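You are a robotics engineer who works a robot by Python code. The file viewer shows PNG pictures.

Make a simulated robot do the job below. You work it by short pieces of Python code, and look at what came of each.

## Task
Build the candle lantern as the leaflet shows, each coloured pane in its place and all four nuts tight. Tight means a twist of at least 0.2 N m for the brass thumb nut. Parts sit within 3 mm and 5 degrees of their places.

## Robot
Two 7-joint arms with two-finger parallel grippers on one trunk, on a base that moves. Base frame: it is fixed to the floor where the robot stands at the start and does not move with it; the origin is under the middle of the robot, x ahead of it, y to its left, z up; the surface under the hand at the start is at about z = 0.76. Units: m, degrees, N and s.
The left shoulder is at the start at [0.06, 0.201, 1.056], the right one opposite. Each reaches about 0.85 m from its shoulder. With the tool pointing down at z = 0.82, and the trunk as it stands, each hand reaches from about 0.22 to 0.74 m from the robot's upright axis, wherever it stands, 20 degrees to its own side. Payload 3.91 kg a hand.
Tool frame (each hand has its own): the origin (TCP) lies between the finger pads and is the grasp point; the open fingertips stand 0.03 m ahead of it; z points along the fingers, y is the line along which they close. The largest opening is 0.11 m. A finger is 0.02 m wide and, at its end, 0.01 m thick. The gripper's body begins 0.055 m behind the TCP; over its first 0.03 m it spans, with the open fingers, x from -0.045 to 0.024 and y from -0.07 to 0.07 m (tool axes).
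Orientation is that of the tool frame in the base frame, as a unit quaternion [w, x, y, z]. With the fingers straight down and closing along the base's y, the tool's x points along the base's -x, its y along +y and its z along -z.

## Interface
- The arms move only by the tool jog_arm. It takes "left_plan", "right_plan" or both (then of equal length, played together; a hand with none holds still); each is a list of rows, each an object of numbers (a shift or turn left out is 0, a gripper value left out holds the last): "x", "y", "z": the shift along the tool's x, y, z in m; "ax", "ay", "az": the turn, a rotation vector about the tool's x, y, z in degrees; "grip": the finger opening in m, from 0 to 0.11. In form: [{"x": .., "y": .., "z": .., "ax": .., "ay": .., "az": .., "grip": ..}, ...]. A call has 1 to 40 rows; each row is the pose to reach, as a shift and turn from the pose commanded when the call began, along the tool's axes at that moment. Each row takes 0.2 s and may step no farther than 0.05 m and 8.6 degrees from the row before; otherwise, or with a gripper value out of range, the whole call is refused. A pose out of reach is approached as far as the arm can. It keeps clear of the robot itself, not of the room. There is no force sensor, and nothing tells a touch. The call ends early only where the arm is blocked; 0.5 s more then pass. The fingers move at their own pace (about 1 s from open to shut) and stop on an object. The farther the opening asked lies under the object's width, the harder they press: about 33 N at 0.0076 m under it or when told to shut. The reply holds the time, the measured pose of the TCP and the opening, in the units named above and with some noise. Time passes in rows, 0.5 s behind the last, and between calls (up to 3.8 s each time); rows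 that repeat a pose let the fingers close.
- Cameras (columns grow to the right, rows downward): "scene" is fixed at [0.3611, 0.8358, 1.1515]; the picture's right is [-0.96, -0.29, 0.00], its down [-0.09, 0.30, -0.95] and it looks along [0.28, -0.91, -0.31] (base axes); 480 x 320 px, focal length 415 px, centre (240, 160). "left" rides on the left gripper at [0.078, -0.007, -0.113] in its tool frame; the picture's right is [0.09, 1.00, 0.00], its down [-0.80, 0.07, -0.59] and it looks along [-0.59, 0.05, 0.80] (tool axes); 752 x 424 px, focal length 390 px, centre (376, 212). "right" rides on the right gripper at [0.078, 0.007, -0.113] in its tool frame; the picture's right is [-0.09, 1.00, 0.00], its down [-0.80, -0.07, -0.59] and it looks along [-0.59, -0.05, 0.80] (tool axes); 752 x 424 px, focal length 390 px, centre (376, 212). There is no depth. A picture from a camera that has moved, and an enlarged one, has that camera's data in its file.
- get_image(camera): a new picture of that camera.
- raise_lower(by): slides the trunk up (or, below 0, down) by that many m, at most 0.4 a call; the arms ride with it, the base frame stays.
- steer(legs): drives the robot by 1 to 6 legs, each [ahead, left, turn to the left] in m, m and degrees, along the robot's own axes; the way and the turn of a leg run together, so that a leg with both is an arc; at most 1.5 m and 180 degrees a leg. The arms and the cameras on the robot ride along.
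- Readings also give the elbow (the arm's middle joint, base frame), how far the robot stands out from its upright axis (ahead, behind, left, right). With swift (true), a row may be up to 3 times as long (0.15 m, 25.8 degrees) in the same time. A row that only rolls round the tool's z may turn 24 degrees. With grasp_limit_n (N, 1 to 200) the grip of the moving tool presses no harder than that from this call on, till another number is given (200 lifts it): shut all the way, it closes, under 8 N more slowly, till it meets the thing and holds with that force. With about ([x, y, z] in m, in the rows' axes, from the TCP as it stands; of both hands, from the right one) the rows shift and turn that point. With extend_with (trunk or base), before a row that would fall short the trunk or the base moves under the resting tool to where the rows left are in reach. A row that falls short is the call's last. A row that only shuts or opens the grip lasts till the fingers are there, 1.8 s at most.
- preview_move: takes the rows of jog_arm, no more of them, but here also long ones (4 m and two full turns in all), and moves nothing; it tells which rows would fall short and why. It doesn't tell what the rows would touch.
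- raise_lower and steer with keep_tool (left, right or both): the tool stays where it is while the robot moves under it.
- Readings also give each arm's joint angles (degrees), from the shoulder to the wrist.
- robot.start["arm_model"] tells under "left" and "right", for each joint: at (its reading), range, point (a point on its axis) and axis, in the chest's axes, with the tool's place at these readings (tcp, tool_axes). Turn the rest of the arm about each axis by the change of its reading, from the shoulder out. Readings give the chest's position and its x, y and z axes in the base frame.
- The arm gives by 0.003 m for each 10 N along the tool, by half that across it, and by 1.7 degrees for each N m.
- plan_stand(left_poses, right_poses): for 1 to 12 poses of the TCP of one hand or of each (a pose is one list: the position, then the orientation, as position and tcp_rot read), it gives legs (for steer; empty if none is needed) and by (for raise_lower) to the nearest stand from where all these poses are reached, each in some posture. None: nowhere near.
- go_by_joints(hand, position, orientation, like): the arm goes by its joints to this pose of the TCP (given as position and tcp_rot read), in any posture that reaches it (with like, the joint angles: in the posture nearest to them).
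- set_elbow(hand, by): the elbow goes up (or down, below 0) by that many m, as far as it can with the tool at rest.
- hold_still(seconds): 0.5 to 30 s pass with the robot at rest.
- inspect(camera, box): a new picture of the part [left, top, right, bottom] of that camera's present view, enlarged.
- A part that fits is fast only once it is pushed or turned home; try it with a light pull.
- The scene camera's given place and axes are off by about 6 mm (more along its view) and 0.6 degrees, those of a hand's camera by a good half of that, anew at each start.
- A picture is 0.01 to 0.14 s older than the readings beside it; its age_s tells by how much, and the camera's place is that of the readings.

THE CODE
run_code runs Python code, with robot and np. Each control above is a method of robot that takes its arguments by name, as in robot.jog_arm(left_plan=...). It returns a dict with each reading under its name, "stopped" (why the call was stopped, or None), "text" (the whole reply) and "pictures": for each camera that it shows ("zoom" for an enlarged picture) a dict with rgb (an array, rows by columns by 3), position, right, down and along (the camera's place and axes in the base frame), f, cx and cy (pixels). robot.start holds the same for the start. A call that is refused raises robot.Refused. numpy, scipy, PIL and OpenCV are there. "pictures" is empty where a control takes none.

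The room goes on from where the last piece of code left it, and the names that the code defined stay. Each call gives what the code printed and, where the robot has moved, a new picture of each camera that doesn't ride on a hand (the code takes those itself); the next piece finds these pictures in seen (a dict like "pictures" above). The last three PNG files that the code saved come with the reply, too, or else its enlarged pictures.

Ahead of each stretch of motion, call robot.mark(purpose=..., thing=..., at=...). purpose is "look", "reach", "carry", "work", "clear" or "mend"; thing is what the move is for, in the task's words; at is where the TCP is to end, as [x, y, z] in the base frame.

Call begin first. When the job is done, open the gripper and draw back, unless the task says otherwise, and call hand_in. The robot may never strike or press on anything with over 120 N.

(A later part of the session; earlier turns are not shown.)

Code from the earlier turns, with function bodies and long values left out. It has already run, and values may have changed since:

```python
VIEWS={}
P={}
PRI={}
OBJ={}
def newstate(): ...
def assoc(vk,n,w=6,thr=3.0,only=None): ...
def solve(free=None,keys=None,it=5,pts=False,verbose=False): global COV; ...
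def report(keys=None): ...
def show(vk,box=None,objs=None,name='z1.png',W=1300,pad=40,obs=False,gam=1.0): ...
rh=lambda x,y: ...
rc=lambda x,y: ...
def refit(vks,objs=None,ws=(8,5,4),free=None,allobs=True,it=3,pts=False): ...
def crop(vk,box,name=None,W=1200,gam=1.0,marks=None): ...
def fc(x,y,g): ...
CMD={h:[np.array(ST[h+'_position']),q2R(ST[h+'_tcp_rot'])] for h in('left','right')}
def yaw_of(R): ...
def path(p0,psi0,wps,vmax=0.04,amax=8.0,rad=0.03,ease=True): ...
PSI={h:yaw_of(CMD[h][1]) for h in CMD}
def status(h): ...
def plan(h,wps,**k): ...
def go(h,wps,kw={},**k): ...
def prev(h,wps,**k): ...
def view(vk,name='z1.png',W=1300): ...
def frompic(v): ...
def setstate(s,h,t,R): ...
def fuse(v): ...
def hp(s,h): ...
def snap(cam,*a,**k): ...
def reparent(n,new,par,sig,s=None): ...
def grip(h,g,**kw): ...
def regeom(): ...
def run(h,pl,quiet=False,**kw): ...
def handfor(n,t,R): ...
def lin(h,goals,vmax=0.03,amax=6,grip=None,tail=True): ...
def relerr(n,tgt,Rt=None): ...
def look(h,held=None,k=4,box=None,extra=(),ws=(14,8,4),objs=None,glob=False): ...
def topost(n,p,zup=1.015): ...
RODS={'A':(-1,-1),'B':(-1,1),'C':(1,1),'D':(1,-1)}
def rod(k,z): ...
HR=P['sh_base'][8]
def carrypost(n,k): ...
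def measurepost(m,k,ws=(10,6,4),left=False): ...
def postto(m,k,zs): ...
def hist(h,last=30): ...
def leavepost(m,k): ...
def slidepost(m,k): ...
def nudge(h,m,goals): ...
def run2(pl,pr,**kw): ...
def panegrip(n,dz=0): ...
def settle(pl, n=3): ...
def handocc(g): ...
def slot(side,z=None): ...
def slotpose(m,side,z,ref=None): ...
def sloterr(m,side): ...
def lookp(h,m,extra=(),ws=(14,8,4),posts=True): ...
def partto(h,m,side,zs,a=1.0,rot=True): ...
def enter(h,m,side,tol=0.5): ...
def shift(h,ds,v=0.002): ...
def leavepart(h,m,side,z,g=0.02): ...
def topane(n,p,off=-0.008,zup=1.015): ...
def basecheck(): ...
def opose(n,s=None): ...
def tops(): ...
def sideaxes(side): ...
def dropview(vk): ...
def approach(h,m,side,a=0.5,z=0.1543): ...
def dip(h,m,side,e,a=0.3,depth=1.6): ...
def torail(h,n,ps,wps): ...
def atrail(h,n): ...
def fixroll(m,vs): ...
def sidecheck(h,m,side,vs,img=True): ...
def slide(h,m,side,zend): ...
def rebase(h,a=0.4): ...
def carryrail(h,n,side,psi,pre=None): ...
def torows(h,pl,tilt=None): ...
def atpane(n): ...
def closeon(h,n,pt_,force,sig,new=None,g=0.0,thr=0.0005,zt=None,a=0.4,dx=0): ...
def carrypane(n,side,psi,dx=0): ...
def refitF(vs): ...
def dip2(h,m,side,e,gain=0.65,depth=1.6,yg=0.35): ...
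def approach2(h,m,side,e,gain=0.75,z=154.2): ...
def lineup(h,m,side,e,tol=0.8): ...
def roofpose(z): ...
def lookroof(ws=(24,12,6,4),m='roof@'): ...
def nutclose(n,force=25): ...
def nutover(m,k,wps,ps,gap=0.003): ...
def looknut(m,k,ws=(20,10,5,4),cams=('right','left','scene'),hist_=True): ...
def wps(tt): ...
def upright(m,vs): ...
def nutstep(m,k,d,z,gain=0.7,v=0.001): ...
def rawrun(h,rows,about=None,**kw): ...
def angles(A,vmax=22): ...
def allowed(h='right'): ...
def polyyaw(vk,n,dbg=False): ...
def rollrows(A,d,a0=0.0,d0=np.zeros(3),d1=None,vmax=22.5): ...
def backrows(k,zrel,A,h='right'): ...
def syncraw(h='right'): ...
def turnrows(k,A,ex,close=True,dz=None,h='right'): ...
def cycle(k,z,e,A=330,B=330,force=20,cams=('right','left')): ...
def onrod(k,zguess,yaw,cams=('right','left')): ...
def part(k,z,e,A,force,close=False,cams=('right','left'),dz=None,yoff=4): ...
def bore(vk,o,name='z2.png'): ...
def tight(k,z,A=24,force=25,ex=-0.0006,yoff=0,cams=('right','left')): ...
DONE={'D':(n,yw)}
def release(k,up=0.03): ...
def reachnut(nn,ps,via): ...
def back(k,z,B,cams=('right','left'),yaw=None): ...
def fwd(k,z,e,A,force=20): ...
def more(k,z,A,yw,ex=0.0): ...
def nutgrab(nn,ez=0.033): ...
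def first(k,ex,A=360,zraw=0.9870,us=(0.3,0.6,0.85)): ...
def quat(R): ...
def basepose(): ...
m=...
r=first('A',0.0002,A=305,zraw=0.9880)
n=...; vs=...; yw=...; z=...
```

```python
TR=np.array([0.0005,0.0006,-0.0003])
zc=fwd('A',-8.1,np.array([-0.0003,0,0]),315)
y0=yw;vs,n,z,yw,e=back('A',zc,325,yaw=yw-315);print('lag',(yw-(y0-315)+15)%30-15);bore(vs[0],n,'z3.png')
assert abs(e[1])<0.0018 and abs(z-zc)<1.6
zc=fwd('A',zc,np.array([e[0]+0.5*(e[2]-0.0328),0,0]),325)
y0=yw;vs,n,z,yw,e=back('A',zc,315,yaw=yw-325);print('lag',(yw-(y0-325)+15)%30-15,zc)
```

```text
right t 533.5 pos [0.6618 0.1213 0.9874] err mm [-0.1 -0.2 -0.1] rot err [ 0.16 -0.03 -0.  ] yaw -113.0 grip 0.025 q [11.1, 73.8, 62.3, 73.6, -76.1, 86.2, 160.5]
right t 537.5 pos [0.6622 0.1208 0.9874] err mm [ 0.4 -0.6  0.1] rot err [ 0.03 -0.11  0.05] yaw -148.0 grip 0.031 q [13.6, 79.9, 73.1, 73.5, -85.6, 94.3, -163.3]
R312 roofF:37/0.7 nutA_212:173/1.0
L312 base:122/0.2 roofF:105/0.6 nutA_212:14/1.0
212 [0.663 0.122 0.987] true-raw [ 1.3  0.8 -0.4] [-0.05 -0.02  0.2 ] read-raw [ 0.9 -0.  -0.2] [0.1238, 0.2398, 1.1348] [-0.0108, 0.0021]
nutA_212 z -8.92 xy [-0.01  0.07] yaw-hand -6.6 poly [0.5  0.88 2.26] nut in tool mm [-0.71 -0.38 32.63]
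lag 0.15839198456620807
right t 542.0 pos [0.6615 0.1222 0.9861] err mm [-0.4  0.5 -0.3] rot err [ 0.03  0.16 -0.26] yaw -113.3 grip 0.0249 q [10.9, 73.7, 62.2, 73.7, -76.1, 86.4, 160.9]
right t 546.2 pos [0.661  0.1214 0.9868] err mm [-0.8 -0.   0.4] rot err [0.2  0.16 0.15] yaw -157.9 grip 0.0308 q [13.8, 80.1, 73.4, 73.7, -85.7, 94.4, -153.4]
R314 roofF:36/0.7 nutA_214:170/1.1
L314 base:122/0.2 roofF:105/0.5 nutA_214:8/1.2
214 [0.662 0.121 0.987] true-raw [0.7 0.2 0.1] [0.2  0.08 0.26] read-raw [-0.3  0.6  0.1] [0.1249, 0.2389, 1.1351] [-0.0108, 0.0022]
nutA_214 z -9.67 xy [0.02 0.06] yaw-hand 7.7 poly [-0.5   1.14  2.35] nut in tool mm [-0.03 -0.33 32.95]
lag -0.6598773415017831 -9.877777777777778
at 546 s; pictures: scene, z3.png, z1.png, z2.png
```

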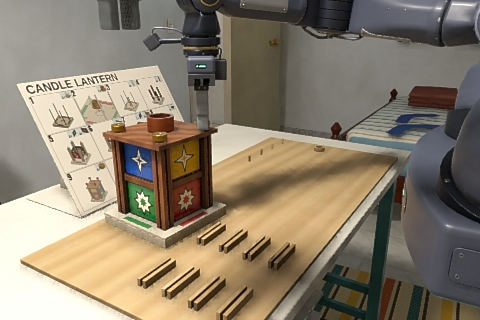

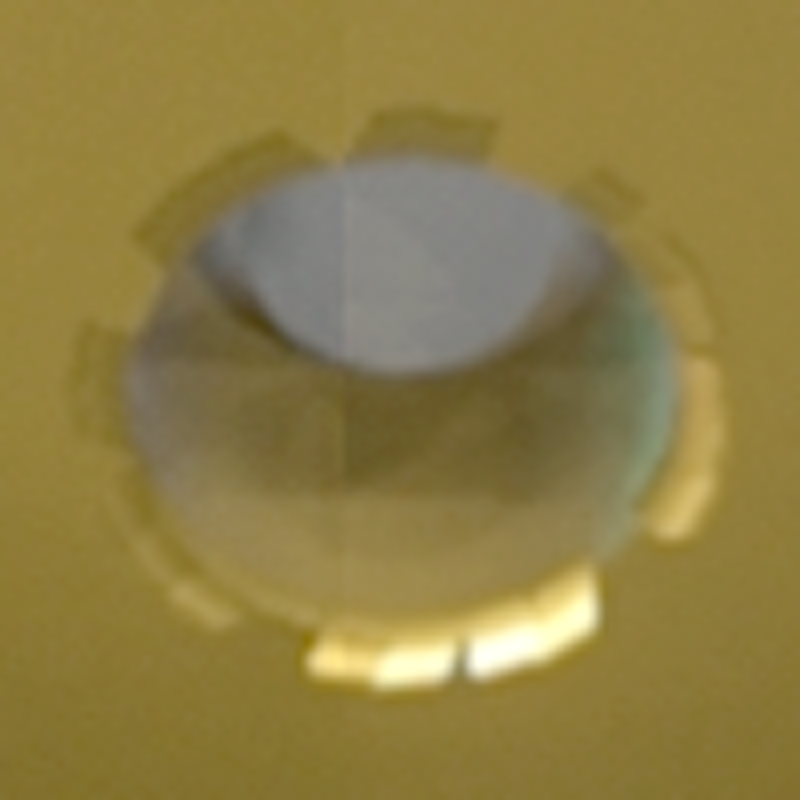

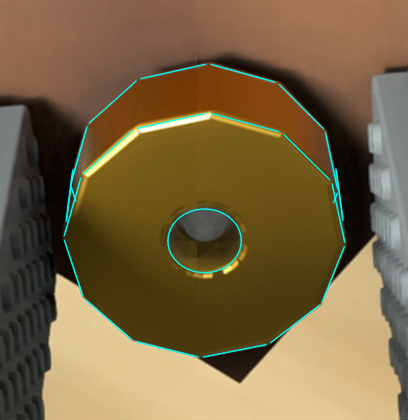

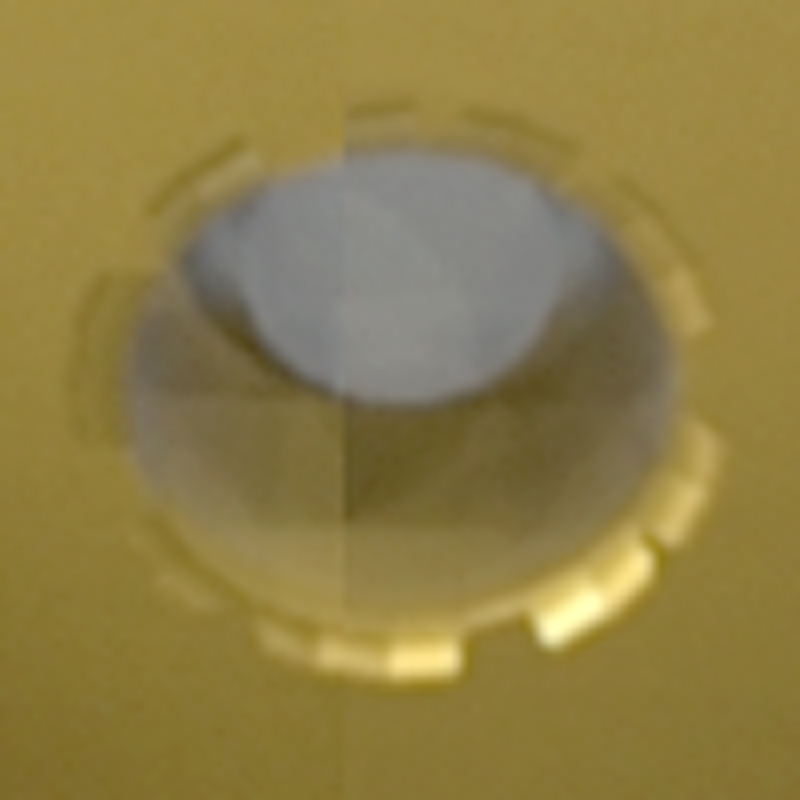

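```python
TR=np.array([0.0007,0.0005,-0.0002])
zc=fwd('A',zc,np.array([0.0,0,0]),315)
y0=yw;vs,n,z,yw,e=back('A',zc,286,yaw=yw-315);print('lag',(yw-(y0-315)+15)%30-15,zc)
```

```text
right t 550.6 pos [0.6616 0.1221 0.9857] err mm [-0.2  0.7  0. ] rot err [ 0.22 -0.13 -0.16] yaw -113.2 grip 0.025 q [11.5, 74.2, 63.3, 74.1, -77.1, 86.7, 160.9]
right t 554.3 pos [0.6635 0.1221 0.9851] err mm [ 1.7  0.7 -0.5] rot err [-0.12 -0.11  0.  ] yaw 173.0 grip 0.0309 q [14.0, 80.9, 73.4, 73.7, -86.7, 94.1, -124.3]
R316 roofF:81/0.7 nutA_216:173/0.8
L316 base:122/0.2 roofF:102/0.7 nutA_216:18/2.6
216 [0.663 0.121 0.985] true-raw [ 1.7  0.4 -0.4] [ 0.01 -0.09 -0.17] read-raw [ 2.4  1.2 -0.7] [0.1233, 0.2398, 1.1407] [-0.0107, 0.0022]
nutA_216 z -10.24 xy [0.03 0.17] yaw-hand -9.4 poly [0.   0.79 2.14] nut in tool mm [-0.95 -0.15 32.12]
lag -1.5314506509544117 -10.752777777777778
at 554 s; pictures: scene, z1.png, z2.png
```

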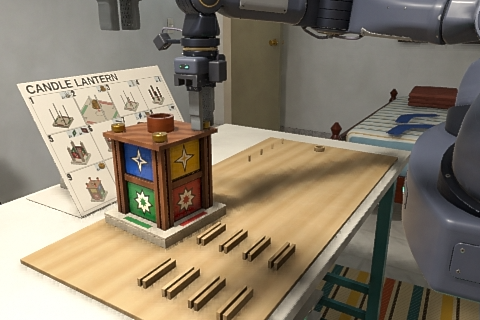

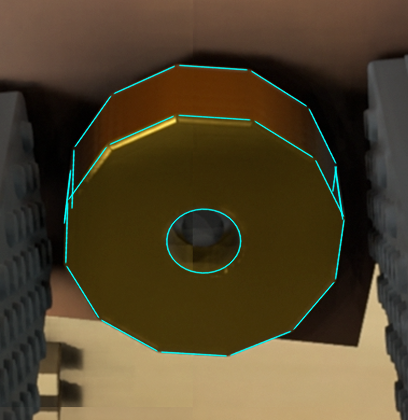

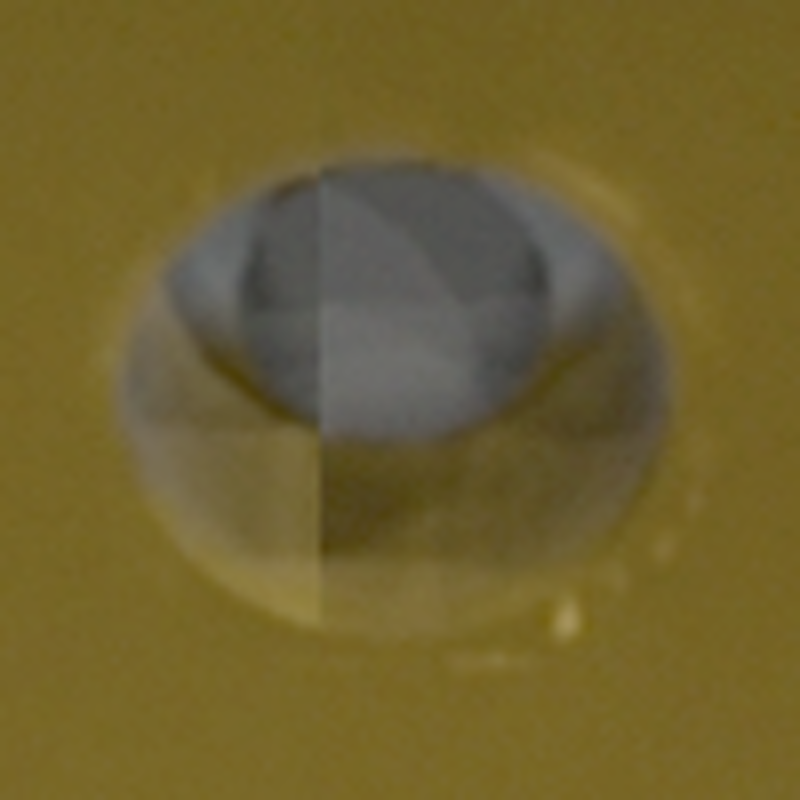

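```python
TR=np.array([0.0008,0.0005,-0.0002]);y0=yw
rows,about,d=turnrows('A',188,-0.0003,dz=0.0003);last=rows[-1]
rows+=[dict(last,az=float(a)) for a in(196,203,208)]
robot.mark(purpose='work',thing='brass thumb nut',at=list(rod('A',HR+0.021)))
r=rawrun('right',rows,about=about,grasp_limit_n=200);syncraw();status('right')
vs,n,z,yw,e=onrod('A',-11.8,y0-206);bore(vs[0],n);show(vs[0],objs=[n],pad=60,name='z1.png',W=600)
print('slip',(yw-(y0-208)+10)%30-10);basecheck()
```

```text
right t 558.0 pos [0.6604 0.1219 0.9861] err mm [-1.2  0.3  0.8] rot err [ 0.04 -0.25  0.56] yaw -34.4 grip 0.0231 q [12.3, 76.2, 67.0, 73.9, -80.2, 89.6, 82.9]
R317 base:27/0.9 roofF:53/2.2 nutA_217:110/1.5
L317 base:122/0.2 roofF:101/0.7 nutA_217:28/0.7
217 [0.661 0.123 0.986] true-raw [-0.1  1.5  0.1] [-0.14 -0.09  0.35] read-raw [-0.4  0.8  0.6] [0.1235, 0.2377, 1.1345] [-0.0109, 0.0019]
nutA_217 z -11.86 xy [-0.05  0.06] yaw-hand -6.4 poly [0.   0.85 2.16] nut in tool mm [-1.45 -0.23 33.87]
slip 3.4754901090500425
base shift [-0.5208  0.4883  0.4406  0.0856]
Sb217 base:128/0.4
at 558 s; pictures: scene, z2.png, z1.png
```

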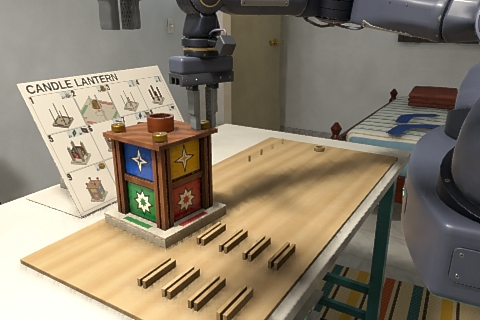

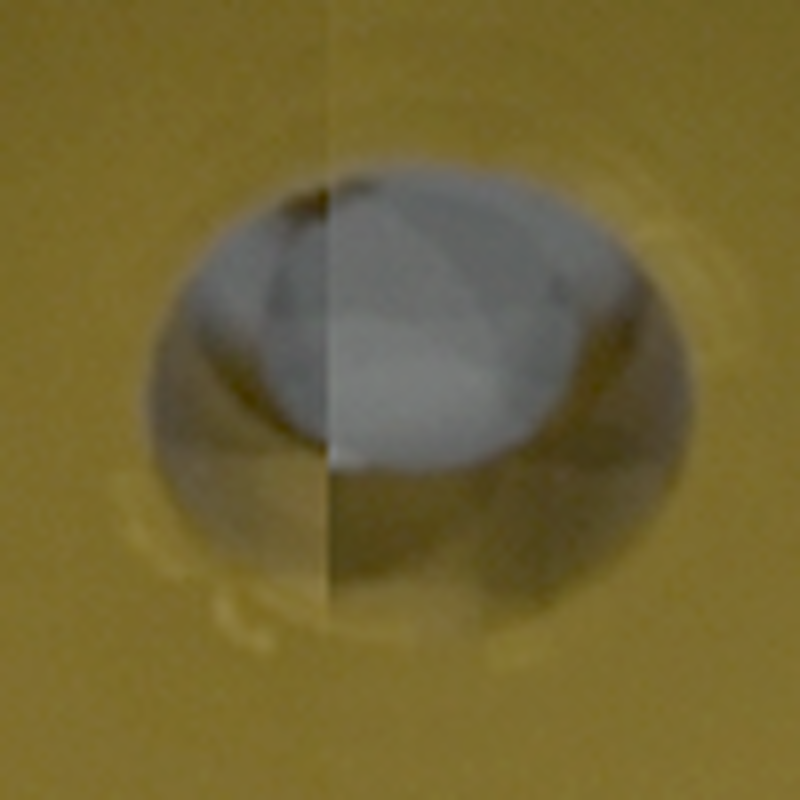

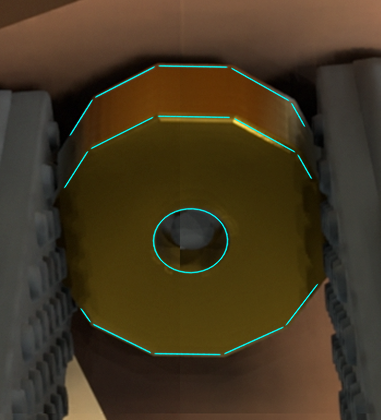

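```python
y0=yw
r=rawrun('right',[dict(az=float(a)) for a in(4,8,11)],about=[-0.0005,0,0]);syncraw();status('right')
vs,n,z,yw,e=onrod('A',-11.8,y0-10);show(vs[0],objs=[n],pad=60,name='z1.png',W=600);print('nut turned',(y0-yw+5)%30-5);basecheck()
```

```text
right t 558.9 pos [0.6604 0.1221 0.986 ] err mm [-1.2  0.4  0.7] rot err [0.   0.   1.08] yaw -44.9 grip 0.0236 q [12.4, 76.5, 67.0, 74.0, -80.6, 89.6, 93.5]
R318 base:19/0.7 roofF:36/1.7 nutA_218:114/0.6
L318 base:122/0.2 roofF:103/0.8 nutA_218:20/3.8
218 [0.661 0.122 0.985] true-raw [ 0.5  0.7 -0.1] [ 0.06 -0.    1.18] read-raw [-0.4  0.9  0.5] [0.1248, 0.2398, 1.1386] [-0.0109, 0.0021]
nutA_218 z -10.23 xy [-0.03 -0.  ] yaw-hand -4.5 poly [0.   0.52 2.13] nut in tool mm [-0.63 -0.04 32.13]
nut turned 8.24214465027785
base shift [-0.5188  0.4926  0.441   0.0822]
Sb218 base:128/0.4
at 559 s; pictures: scene, z1.png
```

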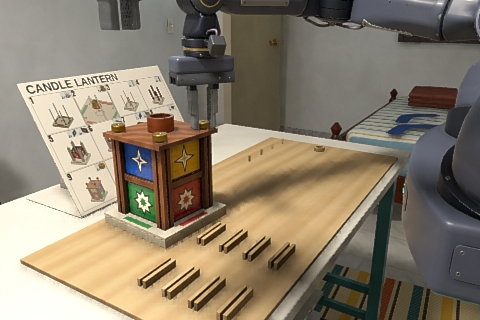

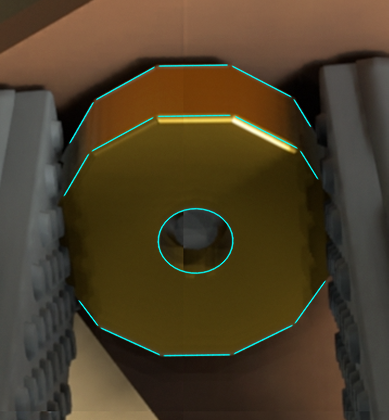

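```python
DONE['A']=(n,yw)
p,R=CMD['right'];end=np.array([0.56,0.03,1.09]);robot.mark(purpose='clear',thing='brass thumb nut',at=list(end))
pl=[(p,PSI['right'],0.036)]+plan('right',[(p+[0,0,0.06],PSI['right'],0.036),(end,PSI['right'],0.06)],rad=0.035,vmax=0.03)
rows=torows('right',pl);rows[0]=dict(grip=0.036)
pv=robot.preview_move(right_plan=rows)['text'];assert 'every row is in reach' in pv,pv
r=rawrun('right',rows);syncraw();status('right')
s=newstate();vs=[snap('right',4),snap('left',4),snap('scene',6,[90,100,230,250])]
for w in(16,8,4):
    keys=[(vk,o) for vk in vs for o in VIEWS[vk]['objs'] if assoc(vk,o,w)]
    solve(free=[hp(s,'left'),hp(s,'right')],keys=keys,it=3)
report(keys)
show(vs[2],box=[90,100,230,250],objs=[],name='z1.png',W=1000)
show(vs[1],box=[0,40,340,280],objs=[],name='z2.png',W=1200,gam=0.8)
show(vs[0],box=[0,0,752,300],objs=[],name='z3.png',W=1400,gam=0.8)
```

```text
right t 561.8 pos [0.5596 0.0294 1.0892] err mm [-0.4 -0.6 -0.8] rot err [ 0.32 -0.13 -0.16] yaw -46.2 grip 0.0605 q [31.8, 58.1, 81.0, 95.7, -68.3, 96.6, 95.9]
R319 base:57/0.5 postD:23/0.8 postA:36/1.0 rail2F:6/0.9 rail3F:28/1.1 roofF:106/1.0 nutD_163:76/0.7 nutA_218:88/2.4
L319 base:122/0.2 postC:27/0.5 postB:44/0.5 postA:30/0.4 rail1F:31/0.8 rail2F:32/0.3 roofF:112/0.7 nutB_179:75/1.5 nutA_218:42/2.5
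S319 base:128/0.4 postC:32/0.1 postB:48/0.5 postA:32/0.6 rail1F:32/1.5 rail2F:31/0.7 roofF:177/0.2 nutB_179:55/1.8 nutC_201:54/1.4 nutA_218:45/2.0
at 562 s; pictures: scene, z1.png, z2.png, z3.png
```

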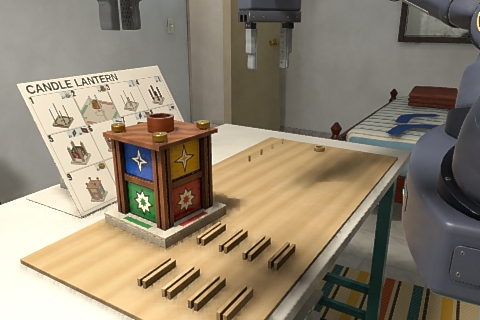

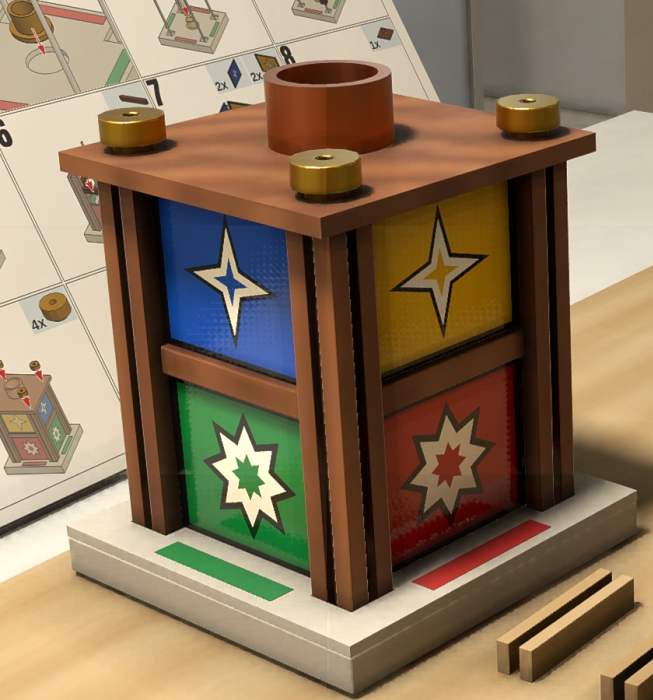

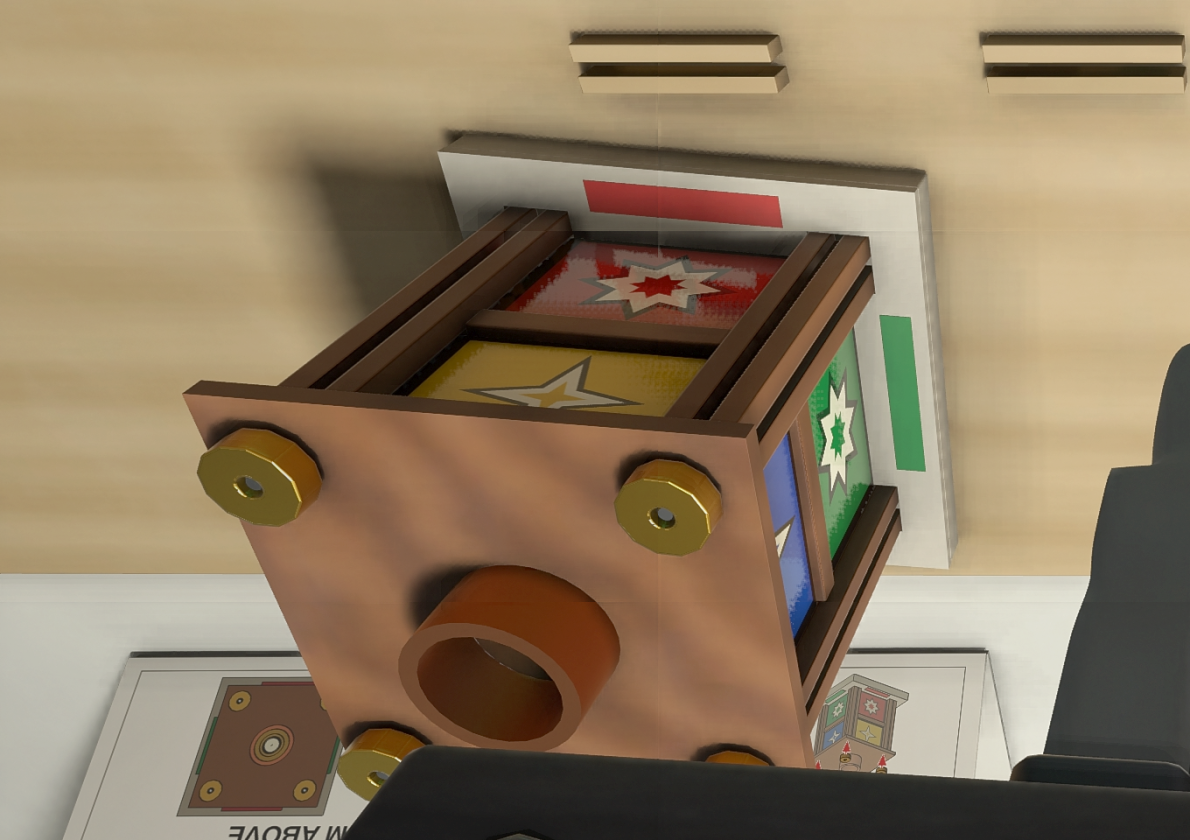

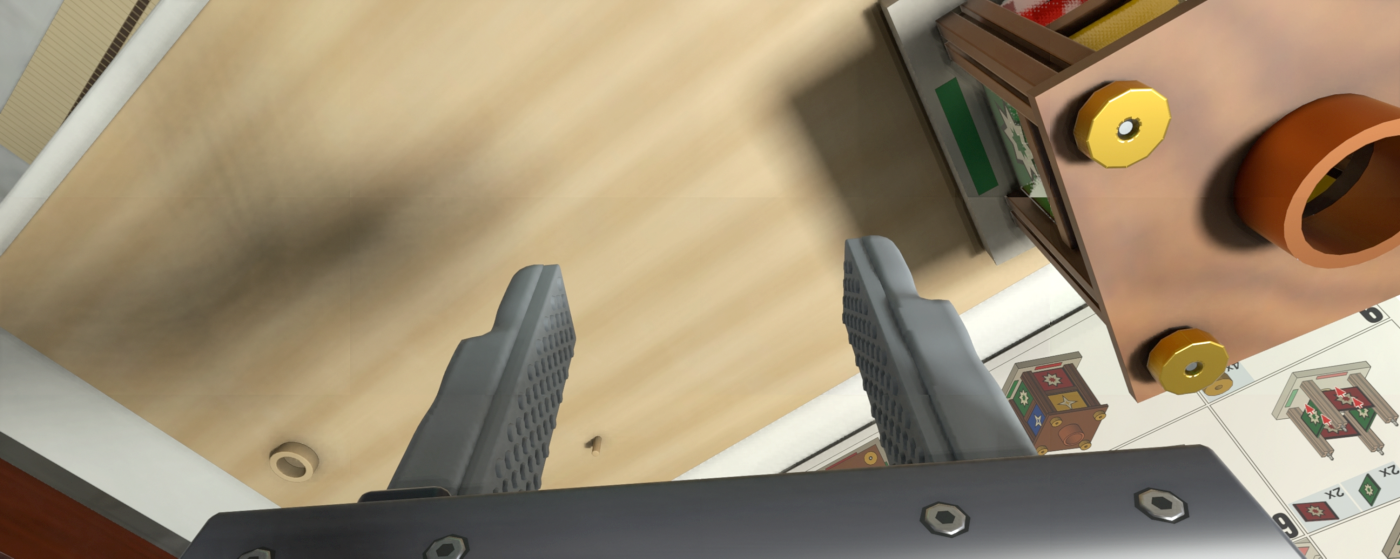

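```python
names=[DONE[k][0] for k in 'ABCD']
for nn in names:
    PRI[nn][1][:]=[0.0005,0.0005,0.002,1.0,0.1,0.1];P[nn][2]=HR-0.0116;PRI[nn][0][2]=P[nn][2]
for w in(10,6,4):
    keys=[(vk,o) for vk in vs for o in names+['roofF','base'] if o in VIEWS[vk]['objs'] and assoc(vk,o,w)]
    solve(free=names+['roofF'],keys=keys,it=3)
report(keys)
print('roof',OBJ['roofF']['par'],np.round(P['roofF']*[1e3,1e3,1e3,1,1,1],2))
for k,nn in zip('ABCD',names): print(k,np.round((P[nn][:2]-np.array(RODS[k])*0.055)*1e3,2),'bottom over base top %.2f'%(P[nn][2]*1e3))
show(vs[2],box=[100,105,225,150],objs=names+['roofF'],name='z1.png',W=1400)
```

```text
R319 nutA_218:99/0.8 nutD_163:76/0.4 roofF:114/0.7 base:58/0.5
L319 nutA_218:55/1.0 nutB_179:75/0.6 roofF:110/0.2 base:122/0.2
S319 nutA_218:54/0.4 nutB_179:55/0.5 nutC_201:54/0.3 roofF:176/0.2 base:128/0.4
roof base [  0.39   0.76 152.98  -0.09   0.03   0.06]
A [-0.01  0.05] bottom over base top 160.92
B [-0.3  -0.13] bottom over base top 160.89
C [-0.14 -0.2 ] bottom over base top 160.77
D [-0.45  0.09] bottom over base top 160.74
at 562 s; pictures: z1.png
```

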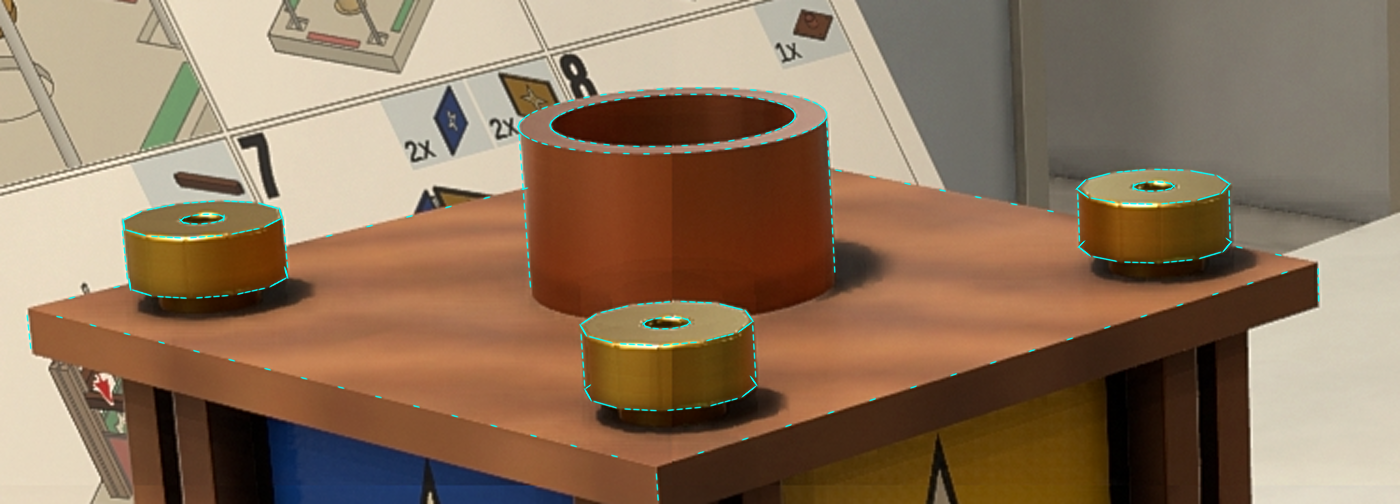

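Request:
hand_in()

```text
Handed in.
```

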